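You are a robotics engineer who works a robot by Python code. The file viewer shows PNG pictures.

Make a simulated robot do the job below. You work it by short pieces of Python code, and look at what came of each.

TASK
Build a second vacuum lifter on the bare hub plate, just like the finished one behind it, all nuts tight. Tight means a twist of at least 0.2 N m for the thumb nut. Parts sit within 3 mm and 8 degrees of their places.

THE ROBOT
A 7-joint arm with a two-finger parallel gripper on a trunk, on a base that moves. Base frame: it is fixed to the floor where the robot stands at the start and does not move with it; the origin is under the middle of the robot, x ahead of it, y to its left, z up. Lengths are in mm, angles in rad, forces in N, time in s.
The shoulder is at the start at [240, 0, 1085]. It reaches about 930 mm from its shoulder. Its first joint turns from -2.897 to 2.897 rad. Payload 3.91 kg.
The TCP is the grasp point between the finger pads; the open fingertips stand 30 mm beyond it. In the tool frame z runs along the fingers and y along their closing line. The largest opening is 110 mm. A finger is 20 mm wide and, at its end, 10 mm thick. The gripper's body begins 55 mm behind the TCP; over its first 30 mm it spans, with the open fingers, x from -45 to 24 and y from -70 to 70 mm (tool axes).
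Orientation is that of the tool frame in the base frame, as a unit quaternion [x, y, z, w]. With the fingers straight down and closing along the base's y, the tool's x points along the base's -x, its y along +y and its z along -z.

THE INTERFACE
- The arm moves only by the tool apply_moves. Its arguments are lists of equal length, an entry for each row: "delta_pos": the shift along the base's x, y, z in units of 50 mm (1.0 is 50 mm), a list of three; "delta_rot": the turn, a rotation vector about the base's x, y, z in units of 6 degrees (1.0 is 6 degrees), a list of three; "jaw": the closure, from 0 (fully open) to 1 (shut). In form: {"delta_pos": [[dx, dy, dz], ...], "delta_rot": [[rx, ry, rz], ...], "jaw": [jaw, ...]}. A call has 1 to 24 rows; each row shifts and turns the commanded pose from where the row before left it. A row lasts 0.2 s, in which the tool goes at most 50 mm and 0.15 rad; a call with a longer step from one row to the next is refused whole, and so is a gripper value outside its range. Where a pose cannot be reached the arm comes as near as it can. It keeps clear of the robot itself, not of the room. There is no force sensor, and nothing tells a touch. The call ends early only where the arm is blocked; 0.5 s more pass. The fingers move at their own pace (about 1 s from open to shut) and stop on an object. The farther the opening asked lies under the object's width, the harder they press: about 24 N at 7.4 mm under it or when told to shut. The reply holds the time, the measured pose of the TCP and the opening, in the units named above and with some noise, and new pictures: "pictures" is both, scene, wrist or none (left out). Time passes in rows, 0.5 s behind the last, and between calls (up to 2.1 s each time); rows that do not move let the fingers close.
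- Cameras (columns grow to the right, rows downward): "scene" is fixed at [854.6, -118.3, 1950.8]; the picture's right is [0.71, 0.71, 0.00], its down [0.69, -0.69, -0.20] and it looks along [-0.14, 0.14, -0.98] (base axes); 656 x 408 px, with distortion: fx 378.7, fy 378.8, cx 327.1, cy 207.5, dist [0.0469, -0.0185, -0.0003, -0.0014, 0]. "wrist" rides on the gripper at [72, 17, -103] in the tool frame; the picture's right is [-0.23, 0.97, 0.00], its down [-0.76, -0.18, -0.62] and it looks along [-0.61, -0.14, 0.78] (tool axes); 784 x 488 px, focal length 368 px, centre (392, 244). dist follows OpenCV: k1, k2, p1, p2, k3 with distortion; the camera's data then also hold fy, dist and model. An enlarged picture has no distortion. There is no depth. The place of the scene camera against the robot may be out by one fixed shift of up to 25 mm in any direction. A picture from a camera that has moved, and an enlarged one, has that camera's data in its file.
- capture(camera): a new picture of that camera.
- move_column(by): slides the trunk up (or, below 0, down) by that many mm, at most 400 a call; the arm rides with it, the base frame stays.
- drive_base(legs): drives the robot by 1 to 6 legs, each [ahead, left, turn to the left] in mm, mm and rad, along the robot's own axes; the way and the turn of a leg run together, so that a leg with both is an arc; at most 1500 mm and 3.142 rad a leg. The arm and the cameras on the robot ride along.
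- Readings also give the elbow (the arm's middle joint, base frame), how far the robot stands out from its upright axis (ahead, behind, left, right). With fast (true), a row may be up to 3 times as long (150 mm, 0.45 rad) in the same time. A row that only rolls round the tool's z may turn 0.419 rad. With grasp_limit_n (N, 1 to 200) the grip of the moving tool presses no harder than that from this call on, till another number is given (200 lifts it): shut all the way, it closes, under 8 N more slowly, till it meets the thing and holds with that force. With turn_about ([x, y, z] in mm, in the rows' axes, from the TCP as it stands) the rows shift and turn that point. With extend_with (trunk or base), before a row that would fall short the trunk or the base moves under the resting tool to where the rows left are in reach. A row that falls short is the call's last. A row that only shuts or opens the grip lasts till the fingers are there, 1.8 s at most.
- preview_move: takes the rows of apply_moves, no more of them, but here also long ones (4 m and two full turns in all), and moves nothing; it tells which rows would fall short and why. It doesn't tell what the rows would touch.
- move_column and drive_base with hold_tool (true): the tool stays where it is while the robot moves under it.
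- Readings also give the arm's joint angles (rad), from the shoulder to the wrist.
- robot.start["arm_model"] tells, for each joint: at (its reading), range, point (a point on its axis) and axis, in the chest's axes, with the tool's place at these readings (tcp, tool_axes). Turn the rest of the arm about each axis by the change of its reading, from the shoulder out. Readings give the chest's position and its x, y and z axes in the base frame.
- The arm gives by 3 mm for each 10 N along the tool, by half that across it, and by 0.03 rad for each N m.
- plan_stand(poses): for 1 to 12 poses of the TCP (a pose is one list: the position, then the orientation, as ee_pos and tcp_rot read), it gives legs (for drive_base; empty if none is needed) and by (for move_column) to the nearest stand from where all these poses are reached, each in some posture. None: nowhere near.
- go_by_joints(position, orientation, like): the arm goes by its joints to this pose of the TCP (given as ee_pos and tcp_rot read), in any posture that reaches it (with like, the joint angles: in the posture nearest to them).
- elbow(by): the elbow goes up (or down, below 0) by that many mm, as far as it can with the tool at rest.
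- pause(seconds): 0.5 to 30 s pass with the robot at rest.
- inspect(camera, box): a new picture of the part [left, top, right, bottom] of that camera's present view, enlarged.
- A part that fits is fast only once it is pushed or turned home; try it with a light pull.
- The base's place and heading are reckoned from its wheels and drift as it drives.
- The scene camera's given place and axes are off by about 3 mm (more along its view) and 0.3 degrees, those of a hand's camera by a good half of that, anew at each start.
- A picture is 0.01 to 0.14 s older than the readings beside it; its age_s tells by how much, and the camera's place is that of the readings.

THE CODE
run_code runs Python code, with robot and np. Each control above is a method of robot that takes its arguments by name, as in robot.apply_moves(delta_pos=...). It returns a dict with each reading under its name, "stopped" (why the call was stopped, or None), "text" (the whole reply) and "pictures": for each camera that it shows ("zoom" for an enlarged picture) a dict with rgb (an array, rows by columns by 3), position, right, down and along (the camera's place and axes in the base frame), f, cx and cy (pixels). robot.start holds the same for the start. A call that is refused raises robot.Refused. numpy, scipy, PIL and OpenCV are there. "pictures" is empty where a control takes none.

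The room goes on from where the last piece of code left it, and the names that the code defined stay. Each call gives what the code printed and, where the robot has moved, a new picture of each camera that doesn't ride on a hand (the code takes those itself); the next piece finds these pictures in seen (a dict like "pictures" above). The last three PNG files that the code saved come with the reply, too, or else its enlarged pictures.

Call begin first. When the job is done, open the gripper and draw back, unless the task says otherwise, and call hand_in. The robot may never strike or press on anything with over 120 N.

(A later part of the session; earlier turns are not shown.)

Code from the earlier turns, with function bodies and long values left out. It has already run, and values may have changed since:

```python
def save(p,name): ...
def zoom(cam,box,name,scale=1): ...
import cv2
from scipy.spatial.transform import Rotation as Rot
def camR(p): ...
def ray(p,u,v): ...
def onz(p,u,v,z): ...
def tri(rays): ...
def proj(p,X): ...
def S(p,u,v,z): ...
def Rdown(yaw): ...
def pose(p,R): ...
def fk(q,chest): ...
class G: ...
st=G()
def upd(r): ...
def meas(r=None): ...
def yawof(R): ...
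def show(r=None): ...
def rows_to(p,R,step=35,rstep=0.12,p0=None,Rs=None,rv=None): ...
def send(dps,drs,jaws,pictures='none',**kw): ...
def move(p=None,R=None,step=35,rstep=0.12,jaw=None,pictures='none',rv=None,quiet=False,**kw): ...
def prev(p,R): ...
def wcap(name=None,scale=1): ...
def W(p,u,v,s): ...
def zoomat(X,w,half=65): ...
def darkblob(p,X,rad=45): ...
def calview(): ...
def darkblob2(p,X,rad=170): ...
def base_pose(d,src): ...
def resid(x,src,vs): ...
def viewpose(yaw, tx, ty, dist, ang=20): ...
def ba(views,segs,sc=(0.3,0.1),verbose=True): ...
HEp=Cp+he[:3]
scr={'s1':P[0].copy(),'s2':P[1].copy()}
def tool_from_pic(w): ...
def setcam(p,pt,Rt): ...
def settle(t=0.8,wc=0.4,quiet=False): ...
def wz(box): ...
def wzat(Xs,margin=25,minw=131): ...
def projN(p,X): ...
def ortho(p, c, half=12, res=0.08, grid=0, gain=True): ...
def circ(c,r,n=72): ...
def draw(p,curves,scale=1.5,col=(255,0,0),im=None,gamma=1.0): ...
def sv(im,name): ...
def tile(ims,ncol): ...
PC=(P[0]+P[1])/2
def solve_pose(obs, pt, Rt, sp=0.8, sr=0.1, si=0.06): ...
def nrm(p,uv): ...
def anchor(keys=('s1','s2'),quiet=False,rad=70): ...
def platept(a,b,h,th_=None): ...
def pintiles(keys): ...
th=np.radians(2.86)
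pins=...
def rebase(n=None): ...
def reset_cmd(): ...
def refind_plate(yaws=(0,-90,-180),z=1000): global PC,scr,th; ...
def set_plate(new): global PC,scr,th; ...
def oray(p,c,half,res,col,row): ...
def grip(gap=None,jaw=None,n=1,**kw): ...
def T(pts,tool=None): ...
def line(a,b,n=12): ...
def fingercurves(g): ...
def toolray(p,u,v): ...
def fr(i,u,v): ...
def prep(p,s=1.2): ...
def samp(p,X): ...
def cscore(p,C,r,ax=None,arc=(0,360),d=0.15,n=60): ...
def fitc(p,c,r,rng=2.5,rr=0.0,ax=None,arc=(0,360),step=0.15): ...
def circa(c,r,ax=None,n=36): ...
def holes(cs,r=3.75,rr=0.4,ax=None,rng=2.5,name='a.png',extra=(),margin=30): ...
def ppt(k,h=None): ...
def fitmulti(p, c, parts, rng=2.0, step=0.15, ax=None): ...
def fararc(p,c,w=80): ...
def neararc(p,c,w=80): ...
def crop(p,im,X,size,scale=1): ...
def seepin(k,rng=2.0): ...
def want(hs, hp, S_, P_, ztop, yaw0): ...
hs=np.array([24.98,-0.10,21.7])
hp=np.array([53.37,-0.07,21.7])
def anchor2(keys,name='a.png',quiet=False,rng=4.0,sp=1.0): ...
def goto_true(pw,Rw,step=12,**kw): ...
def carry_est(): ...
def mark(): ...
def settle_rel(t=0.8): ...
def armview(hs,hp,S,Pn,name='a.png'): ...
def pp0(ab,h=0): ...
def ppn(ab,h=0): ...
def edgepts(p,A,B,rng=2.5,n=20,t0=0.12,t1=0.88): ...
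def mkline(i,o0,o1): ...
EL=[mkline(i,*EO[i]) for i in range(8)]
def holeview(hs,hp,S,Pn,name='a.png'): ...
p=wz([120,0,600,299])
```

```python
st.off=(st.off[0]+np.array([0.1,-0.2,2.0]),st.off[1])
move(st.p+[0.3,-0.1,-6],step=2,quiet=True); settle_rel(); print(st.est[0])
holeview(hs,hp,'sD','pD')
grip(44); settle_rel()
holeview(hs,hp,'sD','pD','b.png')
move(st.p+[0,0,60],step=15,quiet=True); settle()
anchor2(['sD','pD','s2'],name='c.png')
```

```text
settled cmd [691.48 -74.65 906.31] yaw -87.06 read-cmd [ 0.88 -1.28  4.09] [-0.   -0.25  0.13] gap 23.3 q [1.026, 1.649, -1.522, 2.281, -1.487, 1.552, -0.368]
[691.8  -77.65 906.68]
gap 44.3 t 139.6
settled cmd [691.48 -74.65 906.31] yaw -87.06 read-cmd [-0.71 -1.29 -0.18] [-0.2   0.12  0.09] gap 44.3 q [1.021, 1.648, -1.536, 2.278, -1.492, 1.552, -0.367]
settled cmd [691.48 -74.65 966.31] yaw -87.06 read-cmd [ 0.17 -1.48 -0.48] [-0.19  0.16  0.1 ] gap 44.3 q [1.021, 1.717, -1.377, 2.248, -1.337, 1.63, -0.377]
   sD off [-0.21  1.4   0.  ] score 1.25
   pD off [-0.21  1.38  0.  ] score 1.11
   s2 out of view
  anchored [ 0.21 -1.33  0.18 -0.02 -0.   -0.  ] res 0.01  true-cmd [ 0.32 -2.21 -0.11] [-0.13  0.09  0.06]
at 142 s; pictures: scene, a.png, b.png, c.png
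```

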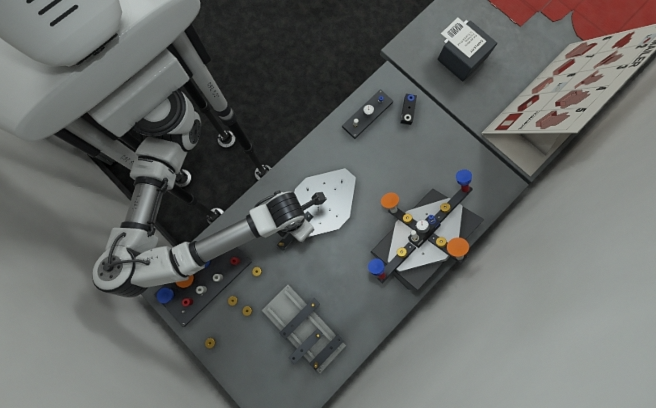

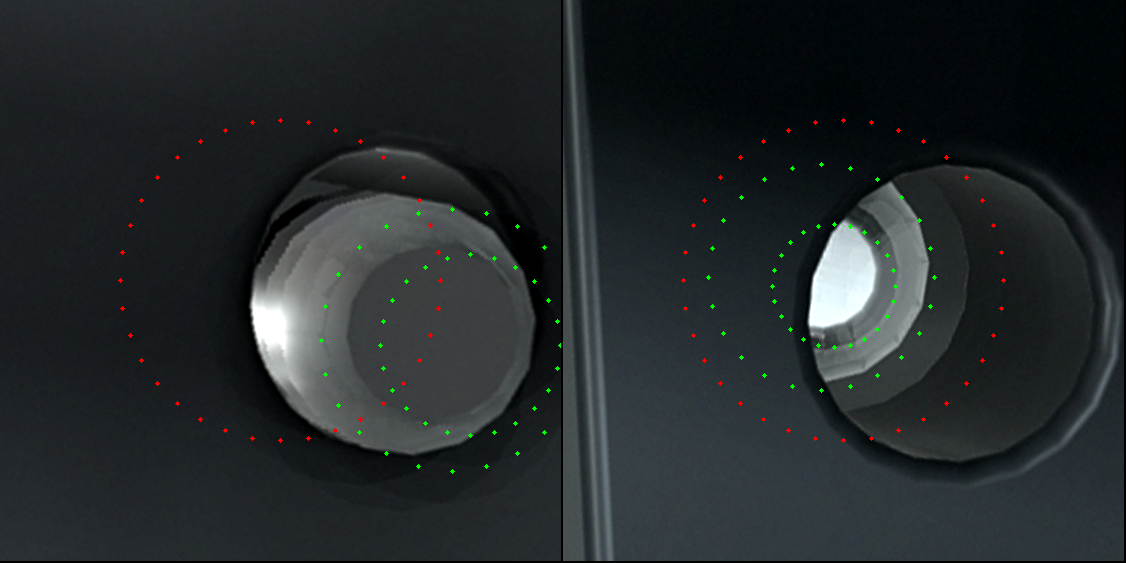

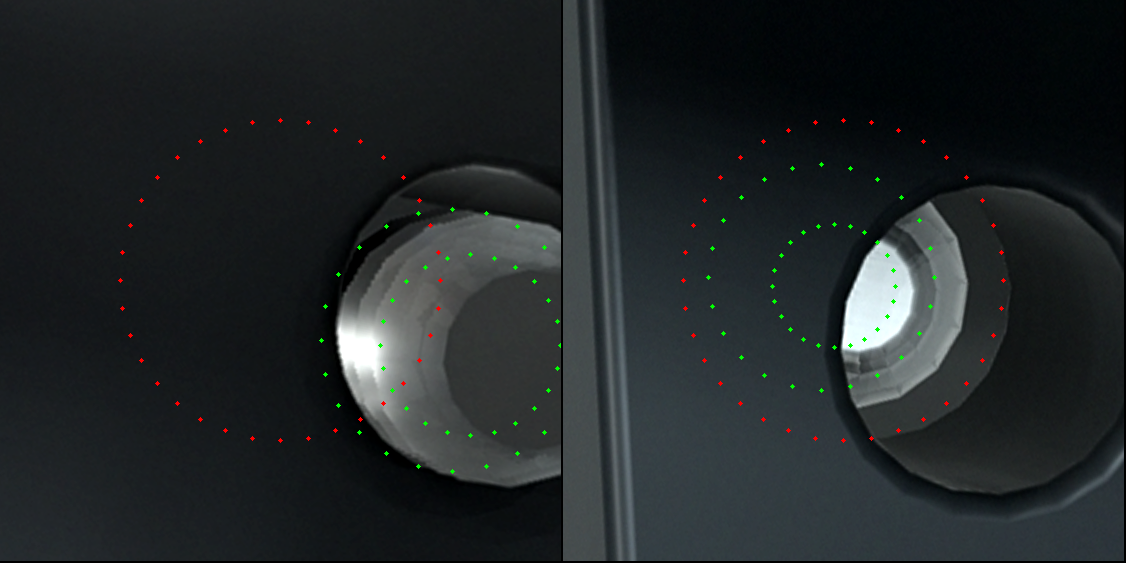

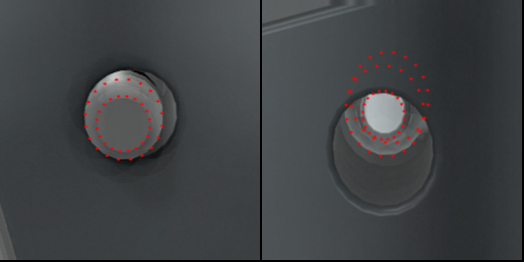

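```python
sv(cv2.resize(st.w['rgb'],None,fx=1.5,fy=1.5),'a.png')
move([700,-70,1000],-88,quiet=True)
Rv=Rdown(-180)*Rot.from_euler('y',-15,degrees=True)
print(prev([770,-70,960],Rv))
move([770,-70,985],Rv,rstep=0.14,quiet=True); move([770,-70,945],Rv,quiet=True); settle()
p=wzat([ppn([0,-45],5),ppn([0,-185],45)],margin=20); sv(draw(p,[],scale=1.6,gamma=0.7),'b.png')
p=wzat([ppn([0,-45],5),ppn([0,-95],15)],margin=20); sv(draw(p,[],scale=1.6,gamma=0.7),'c.png')
```

```text
every row is in reach
settled cmd [770. -70. 945.] yaw -180.00 read-cmd [ 0.52 -1.47  0.68] [0.12 0.12 0.14] gap 44.3 q [0.812, 1.887, -1.667, 1.808, -1.068, 1.562, 0.935]
at 148 s; pictures: scene, a.png, b.png, c.png
```

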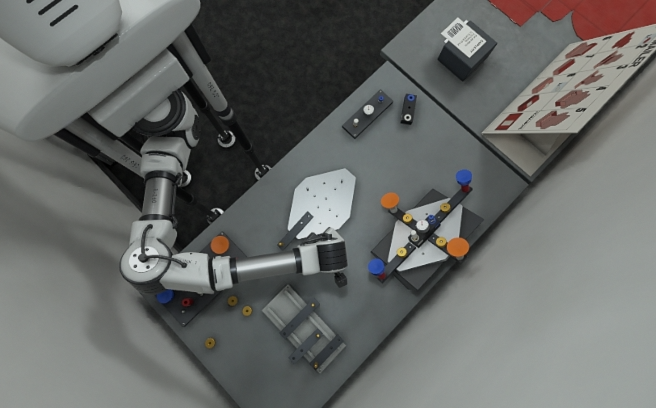

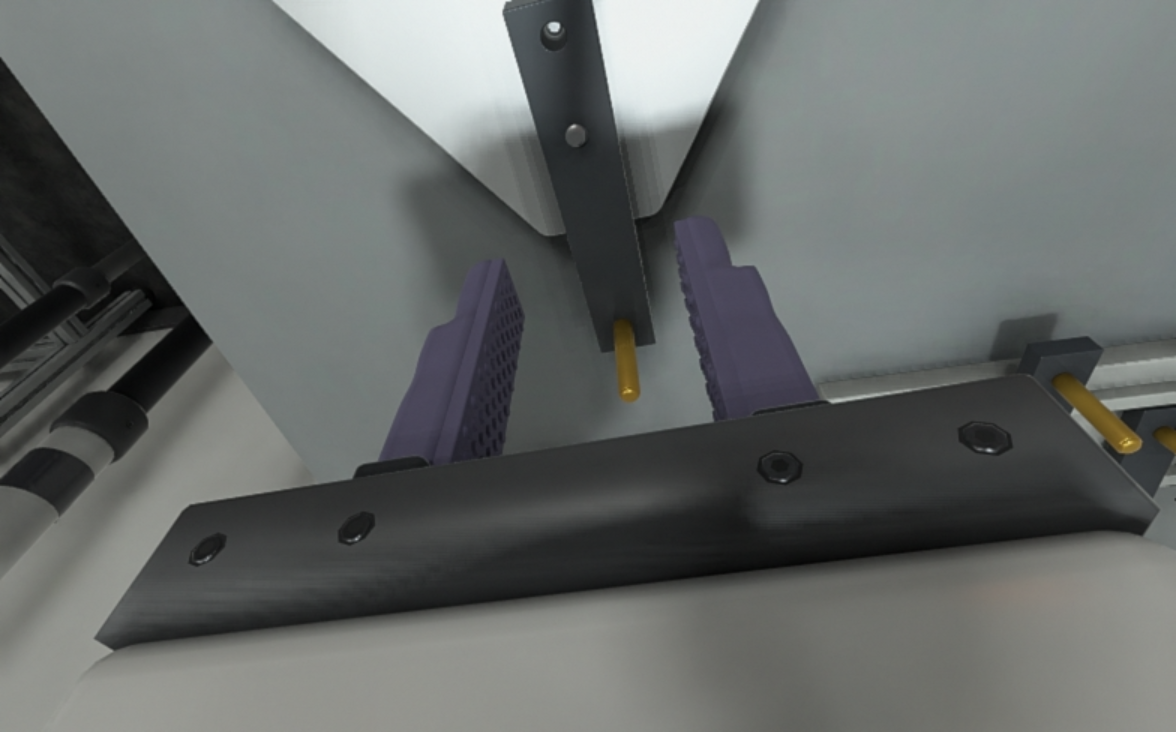

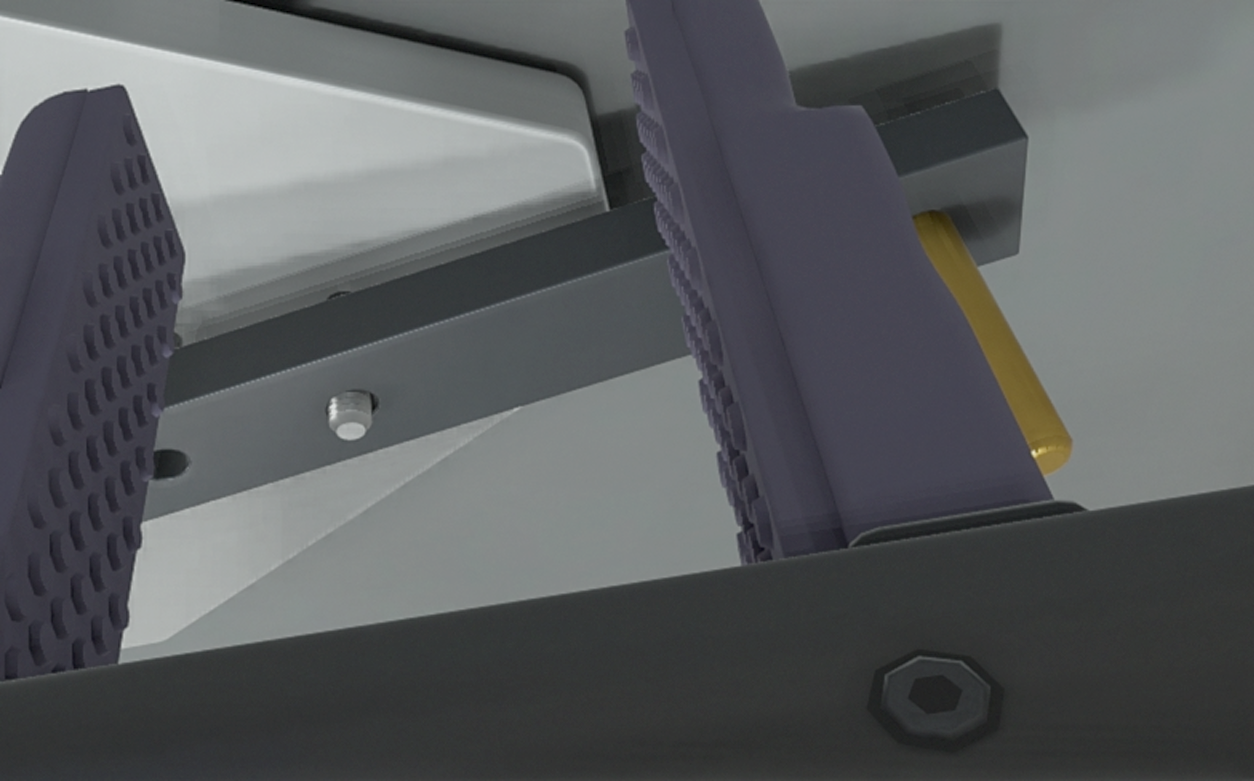

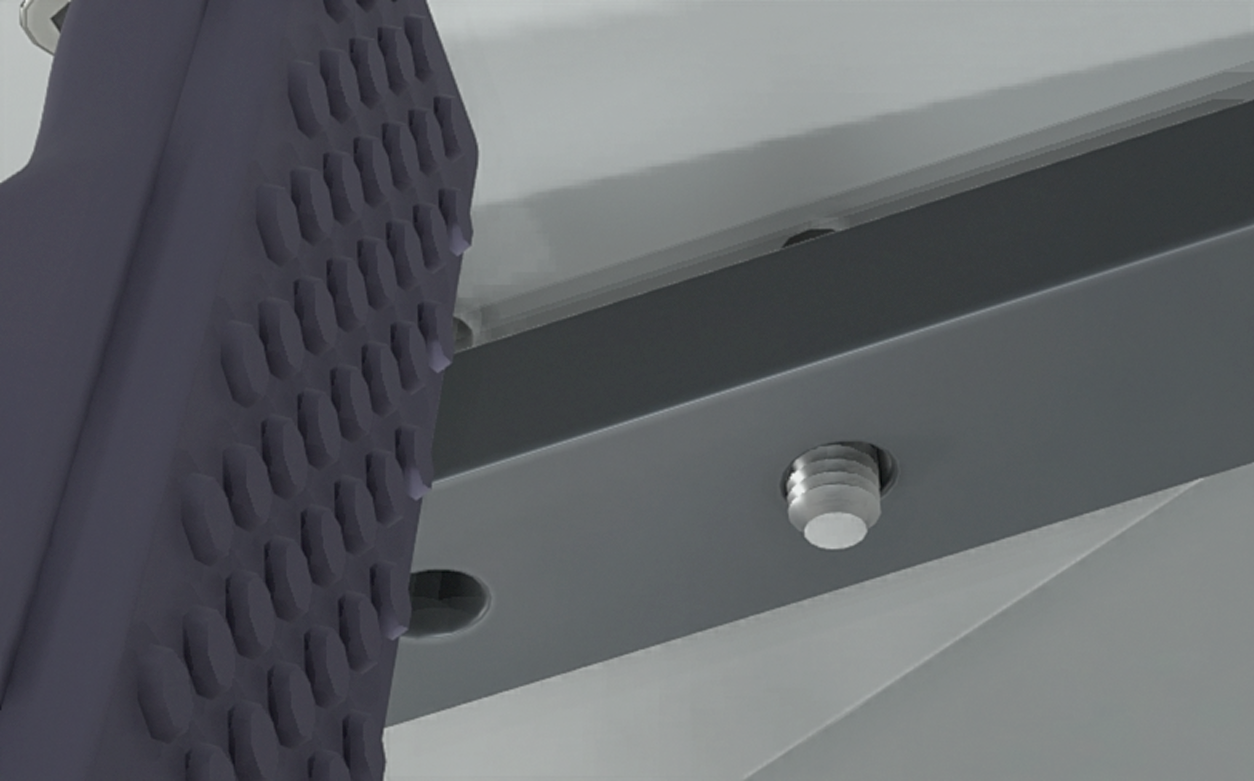

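```python
anchor2(['sD'],name=None)
p=wzat([ppn([0,-45],5),ppn([0,-185],45)],margin=20)
def onplane(p,u,v,X0,n):
    o,d=ray(p,u,v); return o+d*((X0-o)@n)/(d@n)
def pc(X):
    d=np.array(X)-PC; return np.array([d[0]*np.cos(th)+d[1]*np.sin(th),-d[0]*np.sin(th)+d[1]*np.cos(th),d[2]])
nx=np.array([np.cos(th),np.sin(th),0])
for uv in [(165,408),(655,233),(1026,138),(175,349),(645,202),(997,89)]:
    print(uv,pc(onplane(p,uv[0]/1.6,uv[1]/1.6,PC+12*nx,nx)))
for uv in [(145,521),(688,356),(1018,253)]:
    print('far',uv,pc(onplane(p,uv[0]/1.6,uv[1]/1.6,PC-12*nx,nx)))
for uv in [(353,405),(168,464),(1050,461)]:
    print('mid',uv,pc(onplane(p,uv[0]/1.6,uv[1]/1.6,PC,nx)))
```

```text
sD off [-3.46  1.98  0.  ] score 1.37
  anchored [ 0.97 -1.45 -1.72 -0.02 -0.03  0.02] res 0.02  true-cmd [ 1.28 -2.33 -1.31] [0.05 0.04 0.1 ]
(165, 408) [ 12.   -61.73  23.29]
(655, 233) [  12.   -130.2    11.17]
(1026, 138) [  12.   -178.2     8.65]
(175, 349) [ 12.   -62.93  13.48]
(645, 202) [  12.   -129.73    5.46]
(997, 89) [  12.   -177.14   -0.72]
far (145, 521) [-12.   -49.31  24.52]
far (688, 356) [ -12.   -131.31   14.43]
far (1018, 253) [ -12.   -178.42    8.19]
mid (353, 405) [  0.   -84.89  20.12]
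mid (168, 464) [ -0.   -57.54  23.85]
mid (1050, 461) [  -0.   -170.32   48.91]
at 148 s; pictures: 362_zoom.png, 363_zoom.png
```

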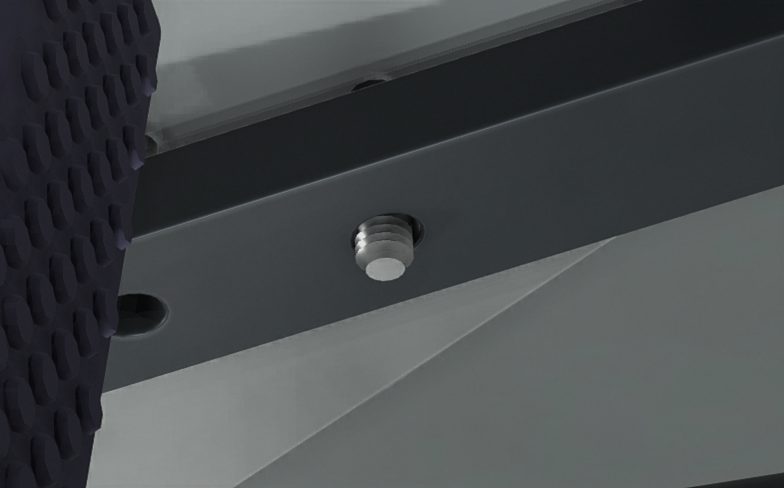

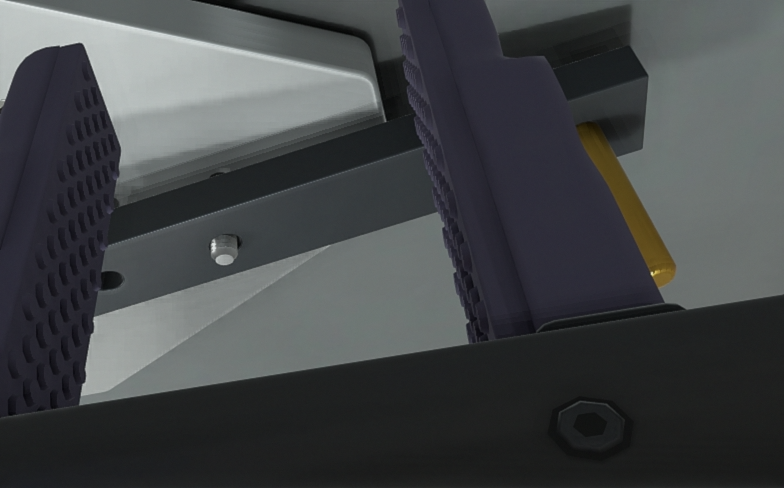

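```python
move([775,-40,975],Rv,quiet=True); grip(110)
Rv2=Rdown(-180)*Rot.from_euler('y',-25,degrees=True)
move([765,-45,950],Rv2,quiet=True); settle()
anchor2(['s2','s1','c1','c2','sB'],name='c.png')
p=wzat([ppn([0,-45],5),ppn([0,-185],45)],margin=20); sv(draw(p,[],scale=1.6,gamma=0.7),'a.png'); pa=p
p=wzat([ppn([0,-45],5),ppn([0,-95],15)],margin=20); sv(draw(p,[circa(ppt('sD'),2.05),circa(ppt('sD',0),3),circa(ppt('pD',0),3),circa(ppt('pD'),1.55)],scale=1.6,gamma=0.7),'b.png'); pb=p
```

```text
gap 109.9 t 149.7
settled cmd [765. -45. 950.] yaw -180.00 read-cmd [-0.03 -1.33  0.2 ] [ 0.11 -0.3   0.09] gap 109.9 q [0.709, 1.859, -1.689, 1.696, -0.948, 1.676, 0.941]
   s2 off [0.47 1.12 0.  ] score 1.42
  blob differs [-3.54  4.1   0.  ]
   s1 off [-0.47 -1.15  0.  ] score 0.42
   c1 off [2.79 1.35 0.  ] score 0.56
   c2 off [0.51 0.93 0.  ] score 1.12
   sB off [-1.32  2.11  0.  ] score 0.98
  anchored [-1.66 -2.6   0.15  0.7  -0.61 -0.48] res 1.78  true-cmd [-1.68 -3.4   0.27] [ 0.76 -0.79 -0.43]
at 151 s; pictures: scene, c.png, a.png, b.png
```

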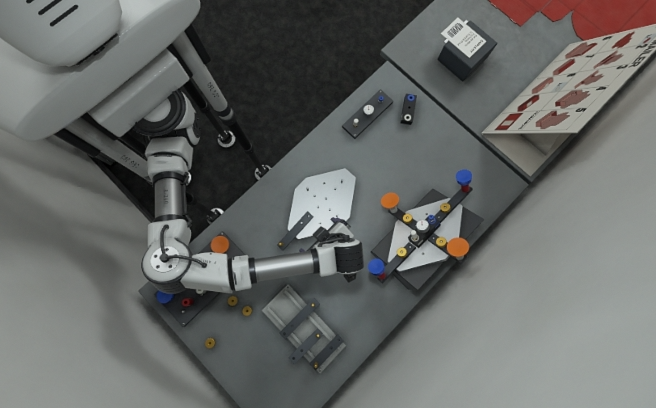

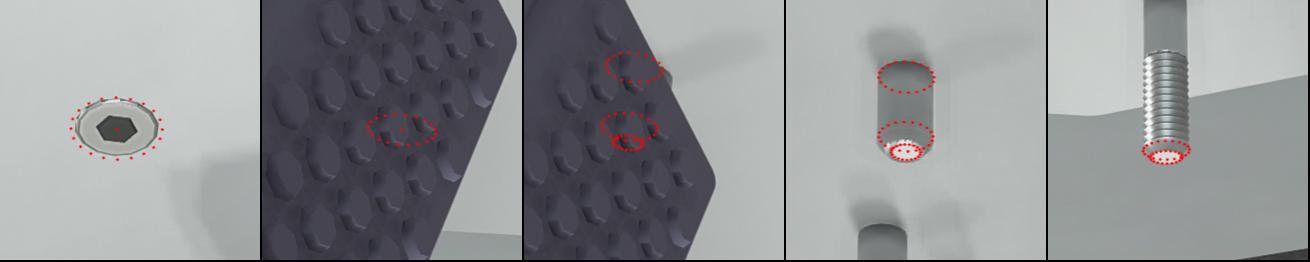

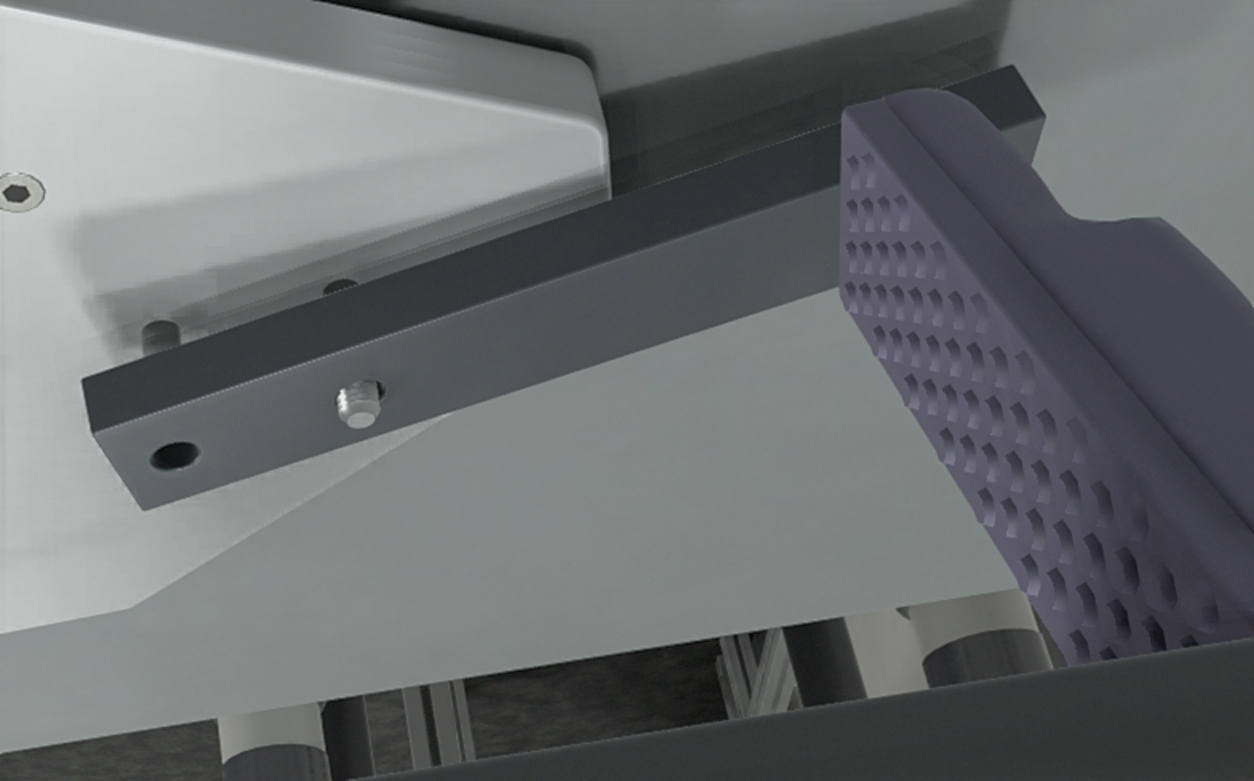

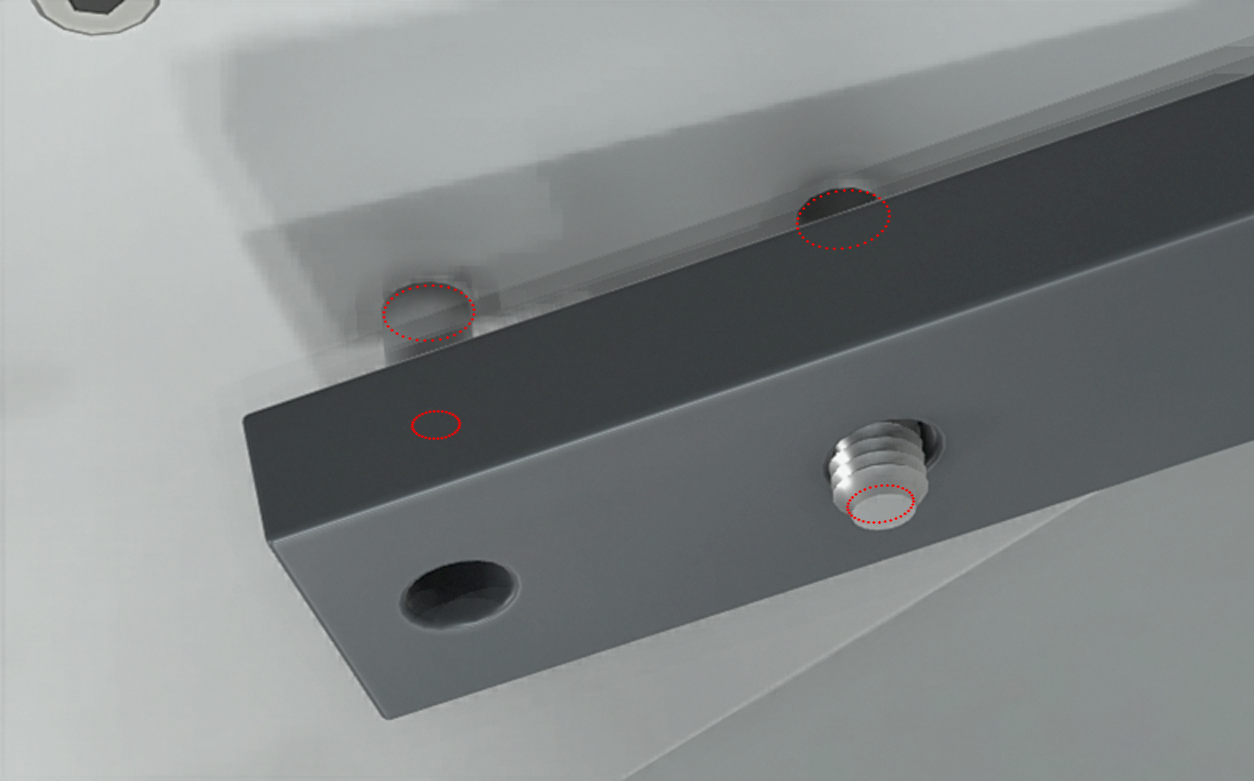

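```python
pa_old=dict(pa); pb_old=dict(pb)
settle(); anchor2(['s2','c2','sB','sC','pC'],name='c.png')
pa=setcam(pa,*st.est); pb=setcam(pb,*st.est)
for uv in [(94,432),(840,184),(1046,116),(82,381),(840,125),(1013,65)]:
    print(uv,pc(onplane(pa,uv[0]/1.6,uv[1]/1.6,PC+12*nx,nx)))
for uv in [(144,510),(838,287)]:
    print('far',uv,pc(onplane(pa,uv[0]/1.6,uv[1]/1.6,PC-12*nx,nx)))
for uv in [(460,594),(885,455),(884,511)]:
    print('mid',uv,pc(onplane(pb,uv[0]/1.6,uv[1]/1.6,PC,nx)))
```

```text
settled cmd [765. -45. 950.] yaw -180.00 read-cmd [-0.02 -1.32  0.2 ] [ 0.11 -0.3   0.09] gap 109.9 q [0.709, 1.859, -1.689, 1.696, -0.948, 1.676, 0.941]
   s2 off [0.45 1.13 0.  ] score 1.43
   c2 off [0.49 0.92 0.  ] score 1.12
   sB off [-1.33  2.1   0.  ] score 0.96
   sC off [-0.62  1.63  0.  ] score 0.83
   pC off [0.59 1.02 0.  ] score 1.14
  anchored [-0.67 -0.59 -0.35 -0.17 -0.04  0.14] res 0.52  true-cmd [-0.68 -1.39 -0.23] [-0.1  -0.22  0.19]
(94, 432) [ 12.   -49.53  23.02]
(840, 184) [  12.   -153.36   10.21]
(1046, 116) [  12.   -179.82    7.02]
(82, 381) [ 12.   -48.18  14.06]
(840, 125) [  12.   -155.81    0.72]
(1013, 65) [  12.   -178.62   -2.35]
far (144, 510) [-12.   -49.29  22.68]
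far (838, 287) [ -12.   -155.32    9.93]
mid (460, 594) [  0.   -57.98  22.08]
mid (885, 455) [ -0.   -86.03  18.65]
mid (884, 511) [  0.   -85.45  22.68]
at 152 s; pictures: scene, c.png
```

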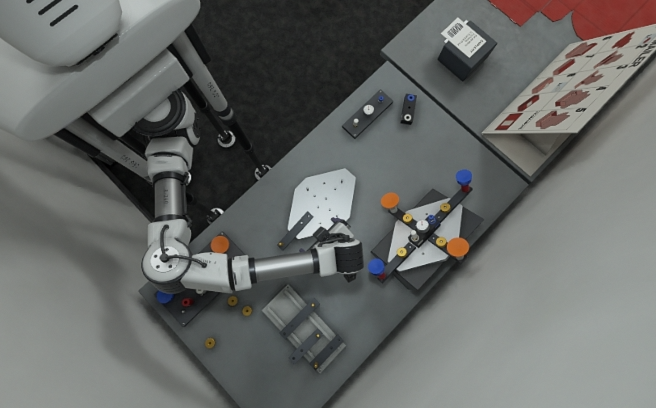

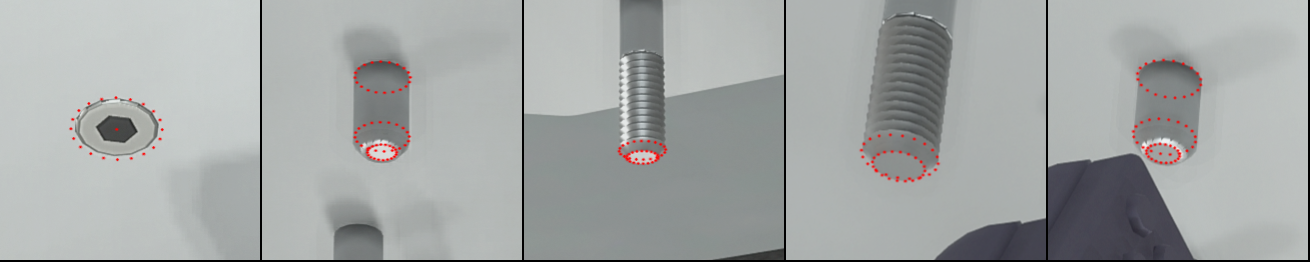

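```python
move([765,-45,990],Rv2,quiet=True); grip(11)
tgt=ppn([0,-85.7+7],0)
move([tgt[0],tgt[1]+2,990],-87.07,rstep=0.14,quiet=True)
move([tgt[0],tgt[1]+2,935],-87.07,step=15,quiet=True); settle()
p=wzat([ppt('sD'),ppt('pD')],margin=35)
sv(draw(p,[circa(ppt('sD'),2.05),circa(ppt('pD'),1.55)],scale=1.5,gamma=0.7),'a.png'); sv(st.w['rgb'],'b.png')
```

```text
gap 10.9 t 154.3
settled cmd [689.73 -43.52 935.  ] yaw -87.07 read-cmd [ 0.15 -0.88  0.67] [-0.07  0.3  -0.01] gap 10.9 q [0.929, 1.663, -1.44, 2.253, -1.414, 1.616, -0.288]
at 159 s; pictures: scene, a.png, b.png
```

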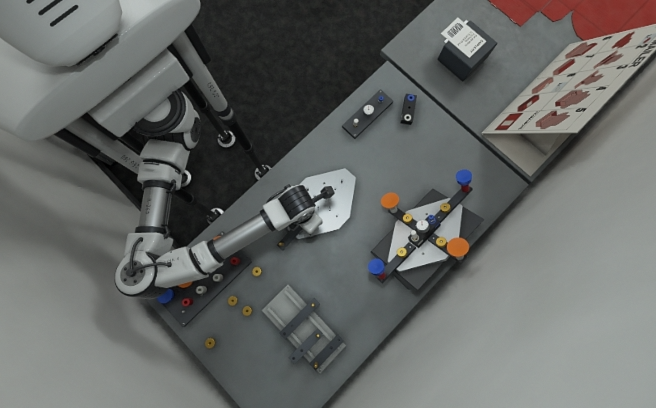

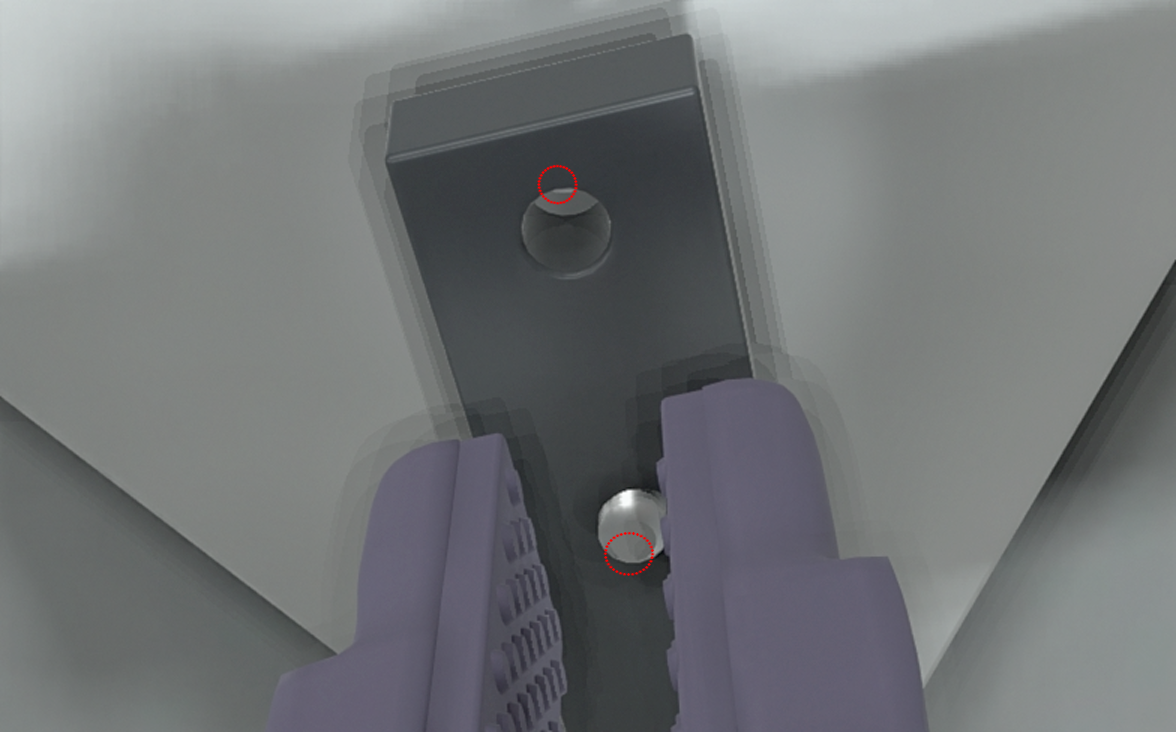

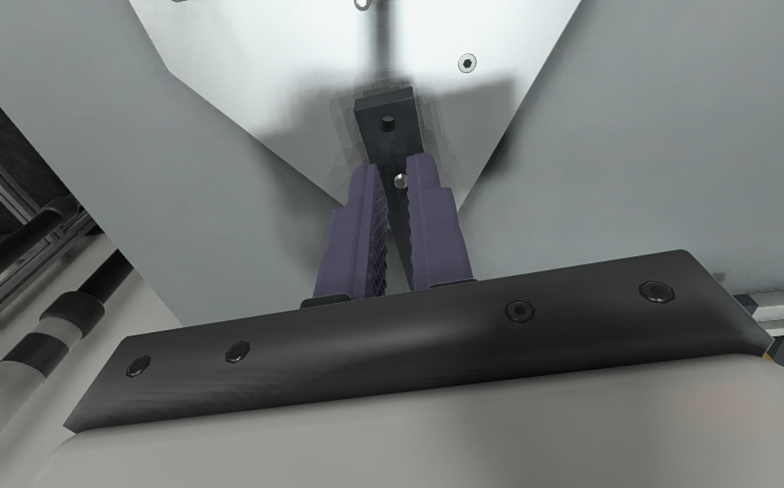

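```python
ims=[]
for z in (925,922,919):
    move([st.p[0],st.p[1],z],step=2,quiet=True); settle(); anchor2(['s2'],name=None)
    p=wz([320,70,470,200]); ims.append(draw(p,[circa(ppt('sD'),2.05),circa(ppt('pD'),1.55)],scale=0.9,gamma=0.7))
sv(tile(ims,2),'a.png')
```

```text
settled cmd [689.73 -43.52 925.  ] yaw -87.07 read-cmd [-0.89 -0.87 -0.36] [0.03 0.28 0.08] gap 10.9 q [0.929, 1.651, -1.468, 2.258, -1.44, 1.602, -0.286]
   s2 off [0.58 1.41 0.  ] score 1.52
  anchored [-0.61 -1.32  0.26 -0.01  0.   -0.  ] res 0.01  true-cmd [-1.15 -1.84  0.05] [0.01 0.17 0.05]
settled cmd [689.73 -43.52 922.  ] yaw -87.07 read-cmd [ 0.23 -1.92 -0.06] [-0.09  0.29  0.03] gap 10.9 q [0.93, 1.648, -1.477, 2.258, -1.449, 1.599, -0.288]
   s2 off [0.71 1.34 0.  ] score 1.52
  anchored [-0.74 -1.26  0.23 -0.01  0.   -0.  ] res 0.01  true-cmd [-0.6  -2.41  0.2 ] [-0.06  0.18  0.02]
settled cmd [689.73 -43.52 919.  ] yaw -87.07 read-cmd [-0.   -1.48  0.68] [-0.03  0.33  0.06] gap 10.9 q [0.93, 1.644, -1.482, 2.26, -1.452, 1.597, -0.288]
   s2 off [0.48 1.75 0.  ] score 1.52
  anchored [-0.53 -1.63  0.37 -0.01  0.   -0.01] res 0.02  true-cmd [-0.53 -2.51  0.78] [-0.03  0.2   0.03]
at 164 s; pictures: scene, a.png
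```

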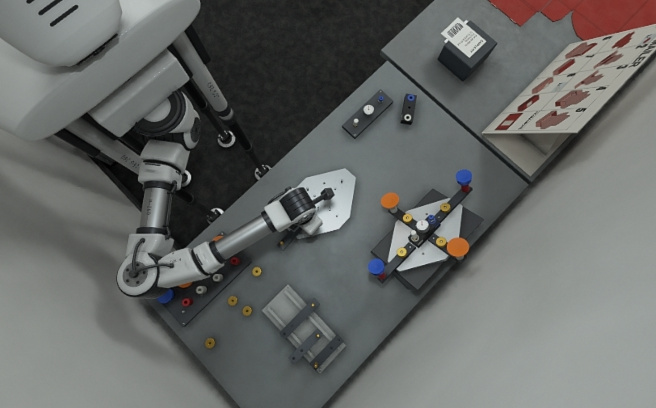

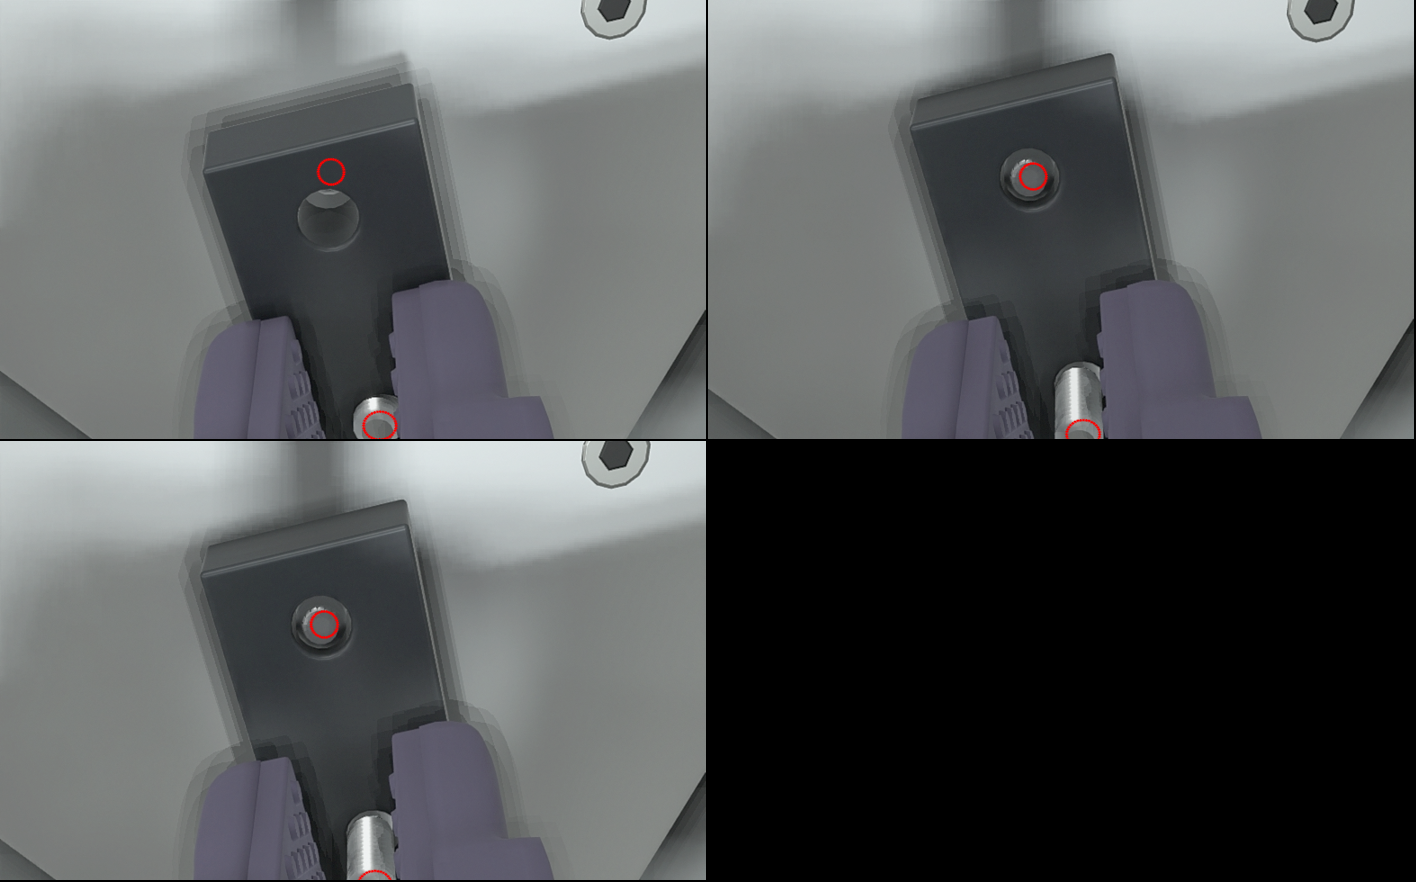

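```python
ims=[]
for z in (917,915,913,911,909):
    move([st.p[0],st.p[1],z],step=2,quiet=True); settle()
    p=wz([330,90,470,220]); q=setcam(p,st.p,st.R)
    X=ppt('pD'); c,s=fitmulti(q,X,[(0,1.55,None,1),(1,4.0,None,1)],4.0); c2,s2=fitmulti(q,ppt('sD'),[(0,2.05,None,1)],4.5)
    print(z,'pin',c-X,s,'stud',c2-ppt('sD'),s2, fk(np.array(st.last['joint angles']),np.array([230.4,-119.9,1086]))[0])
    ims.append(draw(q,[circa(c2,2.05),circa(c,1.55)],scale=0.6,gamma=0.7))
sv(tile(ims,3),'a.png')
move([st.p[0],st.p[1],960],step=12,quiet=True)
```

```text
settled cmd [689.73 -43.52 917.  ] yaw -87.07 read-cmd [ 0.47 -1.81 -0.83] [-0.1   0.31  0.05] gap 10.9 q [0.93, 1.642, -1.487, 2.26, -1.459, 1.593, -0.29]
917 pin [-0.58  3.22  0.  ] 0.7766172885894775 stud [-0.41  1.68  0.  ] 1.152915596961975 [690.76 -45.42 920.32]
settled cmd [689.73 -43.52 915.  ] yaw -87.07 read-cmd [-0.37 -2.02 -0.2 ] [-0.09  0.34  0.03] gap 10.9 q [0.93, 1.641, -1.492, 2.26, -1.464, 1.59, -0.288]
915 pin [-0.53  3.22  0.  ] 0.7778272032737732 stud [-0.41  1.66  0.  ] 1.2111752033233643 [691.16 -45.55 918.49]
settled cmd [689.73 -43.52 913.  ] yaw -87.07 read-cmd [ 0.44 -1.99  0.65] [-0.1   0.17  0.05] gap 10.9 q [0.932, 1.639, -1.494, 2.262, -1.468, 1.588, -0.288]
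913 pin [-0.57  3.71  0.  ] 0.8049100637435913 stud [-0.33  2.5   0.  ] 1.219825029373169 [691.06 -45.85 917.44]
settled cmd [689.73 -43.52 911.  ] yaw -87.07 read-cmd [ 0.44 -2.01  2.61] [-0.08  0.04  0.01] gap 10.9 q [0.932, 1.639, -1.496, 2.262, -1.47, 1.588, -0.288]
911 pin [-0.45  4.44  0.  ] 0.822914719581604 stud [-0.19  3.78  0.  ] 1.251265525817871 [691.19 -46.2  916.77]
settled cmd [689.73 -43.52 909.  ] yaw -87.07 read-cmd [ 0.48 -1.9   4.04] [-0.07 -0.01 -0.  ] gap 10.9 q [0.932, 1.639, -1.496, 2.262, -1.47, 1.587, -0.29]
909 pin [0.5  2.92 0.  ] 0.6371446847915649 stud [-3.28  2.82  0.  ] 0.8006302118301392 [691.24 -46.   916.77]
at 172 s; pictures: scene, a.png
```

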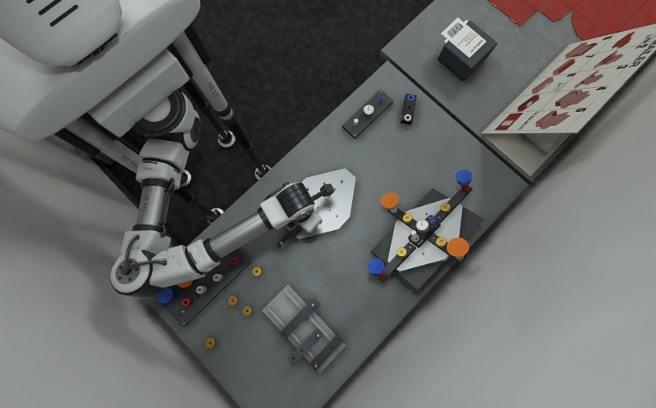

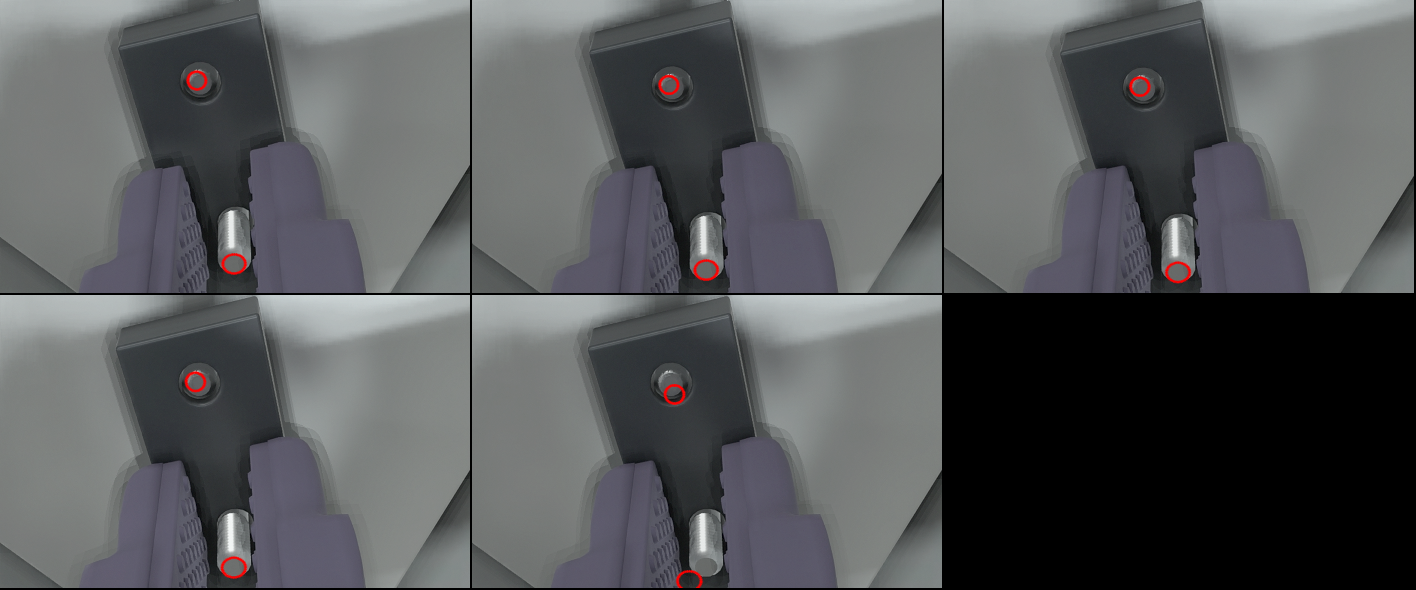

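```python
TIP=29.5
def hidden(X,gap=None):
    gap=st.last['finger_gap'] if gap is None else gap
    pt,Rt=st.est; Y=Rt.inv().apply(X-pt); o=HEp
    uv=proj(st.w,X)
    if not(14<uv[0]<770 and 12<uv[1]<476): return True
    S_=o+(Y-o)*np.linspace(0.05,1,200)[:,None]
    x,y,z=S_.T; ay=np.abs(y)-gap/2
    if np.any((z>-56)&(z<32)&(np.abs(x)<14)&(ay>-3.5)&(ay<np.where(z>10,14,22))): return True
    if uv[1]>335-(uv[0]-120)*85/570-12: return True
    return False
def seetop(k,rng=3.5):
    X=scr[k] if k in scr else ppt(k); p=wzat(X)
    if k in scr:
        c,s=fitmulti(p,X,[(0,4.0,None,1),(0,1.8,None,1)],rng)
        uv,n=darkblob2(p,c,25); c2=onz(p,*uv,X[2])
        if np.isfinite(c2).all() and np.linalg.norm(c2-c)<0.4: c=c2
        r=4.0
    elif k[0]=='s': r=2.02; c,s=fitmulti(p,X,[(0,r,None,1),(-1.0,3.0,fararc(p,X),0.3)],rng)
    else:
        r=1.5; c,s=fitmulti(p,X,[(0,r,None,1),(-2.0,2.9,fararc(p,X),0.3),(-pins[k][2],3.0,neararc(p,X),0.3)],rng)
        c,s=fitmulti(p,c,[(0,r,None,1)],0.3)
    im=crop(p,draw(p,[circa(c,r,n=16)],scale=1,gamma=0.7),c,110)
    return nrm(p,proj(p,c)),c,s,im
grip(110)
C=PC.copy()
bv=[]
KEYS=['s1','s2','sA','sB','sC','sD','pA','pB','pC','c1','c2']
def baview():
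    settle(1.0,wc=0.0); d=dict(est=st.est,cmd=(st.p.copy(),st.R),q=st.last['joint angles'],obs={},im={})
    for k in KEYS:
        X=scr[k] if k in scr else ppt(k)
        if hidden(X): continue
        n,c,s,im=seetop(k); d['obs'][k]=(n,s); d['im'][k]=im
    bv.append(d)
plan=[(-90,0,0,250,25),(-90,0,-25,230,25),(-45,0,15,240,25),(0,0,-20,230,25),(0,0,0,200,28),(30,0,10,280,25),(-135,0,-10,230,25),(-180,0,-25,230,25),(-180,0,15,230,22),(-225,0,0,230,25),(-250,0,-20,240,25)]
for pl in plan:
    p,R=viewpose(*pl)
    low=min((p+R.apply([x,y,30]))[2] for x in(-10,10) for y in(-65,65))
    t=prev(p,R)
    if low<925 or 'every row' not in t: print(pl,low,t); continue
    move(p,R,rstep=0.14,quiet=True); baview()
blank=np.zeros((110,110,3),np.uint8)
sv(tile([d['im'].get(k,blank) for d in bv for k in KEYS],len(KEYS)),'a.png')
```

```text
gap 110.1 t 173.0
settled cmd [692.49  63.99 998.15] yaw -90.00 read-cmd [-1.5  -0.74  1.61] [0.05 0.09 0.12] gap 110.1 q [0.611, 1.78, -1.358, 2.089, -1.281, 1.648, -0.059]
settled cmd [690.59  98.19 960.56] yaw -90.00 read-cmd [-1.84 -0.6  -0.59] [-0.04  0.04 -0.17] gap 110.1 q [0.262, 1.88, -1.63, 1.904, -1.276, 1.855, 0.044]
settled cmd [692.49  34.54 992.12] yaw -45.00 read-cmd [-1.41 -0.96 -0.4 ] [-0.1  -0.19  0.11] gap 110.1 q [0.733, 1.569, -1.276, 2.068, -1.211, 1.686, -0.963]
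settled cmd [628.34  37.95 965.91] yaw 0.00 read-cmd [-1.39 -2.17 -0.5 ] [-0.13 -0.23 -0.12] gap 110.1 q [0.681, 1.693, -1.333, 2.527, -1.646, 1.707, -1.306]
(0, 0, 0, 200, 28) 918.1660310965083 every row is in reach
settled cmd [ 666.68   33.2  1030.56] yaw 30.00 read-cmd [-0.23 -2.31 -1.25] [-0.02 -0.09 -0.02] gap 110.1 q [0.651, 1.82, -1.309, 2.063, -1.084, 1.777, -2.18]
settled cmd [717.9   58.37 974.49] yaw -135.00 read-cmd [-1.76 -2.27 -0.59] [ 0.08  0.14 -0.11] gap 110.1 q [0.541, 1.915, -1.573, 1.932, -1.148, 1.595, 0.581]
settled cmd [750.83  28.21 960.56] yaw -180.00 read-cmd [-1.63 -2.39 -1.84] [-0.01 -0.15 -0.25] gap 110.1 q [0.565, 1.887, -1.703, 1.695, -0.888, 1.616, 1.063]
settled cmd [668.69  30.69 984.16] yaw -180.00 read-cmd [-1.9  -2.9   0.71] [ 0.5   0.09 -0.06] gap 110.1 q [0.784, 1.899, -1.375, 2.372, -1.464, 1.471, 1.632]
settled cmd [698.3   13.6  980.03] yaw 135.00 read-cmd [-0.83 -2.4  -1.46] [ 0.24 -0.19 -0.04] gap 110.1 q [0.785, 1.881, -1.452, 2.159, -1.25, 1.491, 2.164]
settled cmd [702.25 -29.37 973.02] yaw 110.00 read-cmd [-1.9  -0.96 -1.29] [-0.12 -0.07 -0.13] gap 110.1 q [1.035, 1.719, -1.426, 2.152, -1.121, 1.365, 2.334]
at 201 s; pictures: scene, a.png
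```

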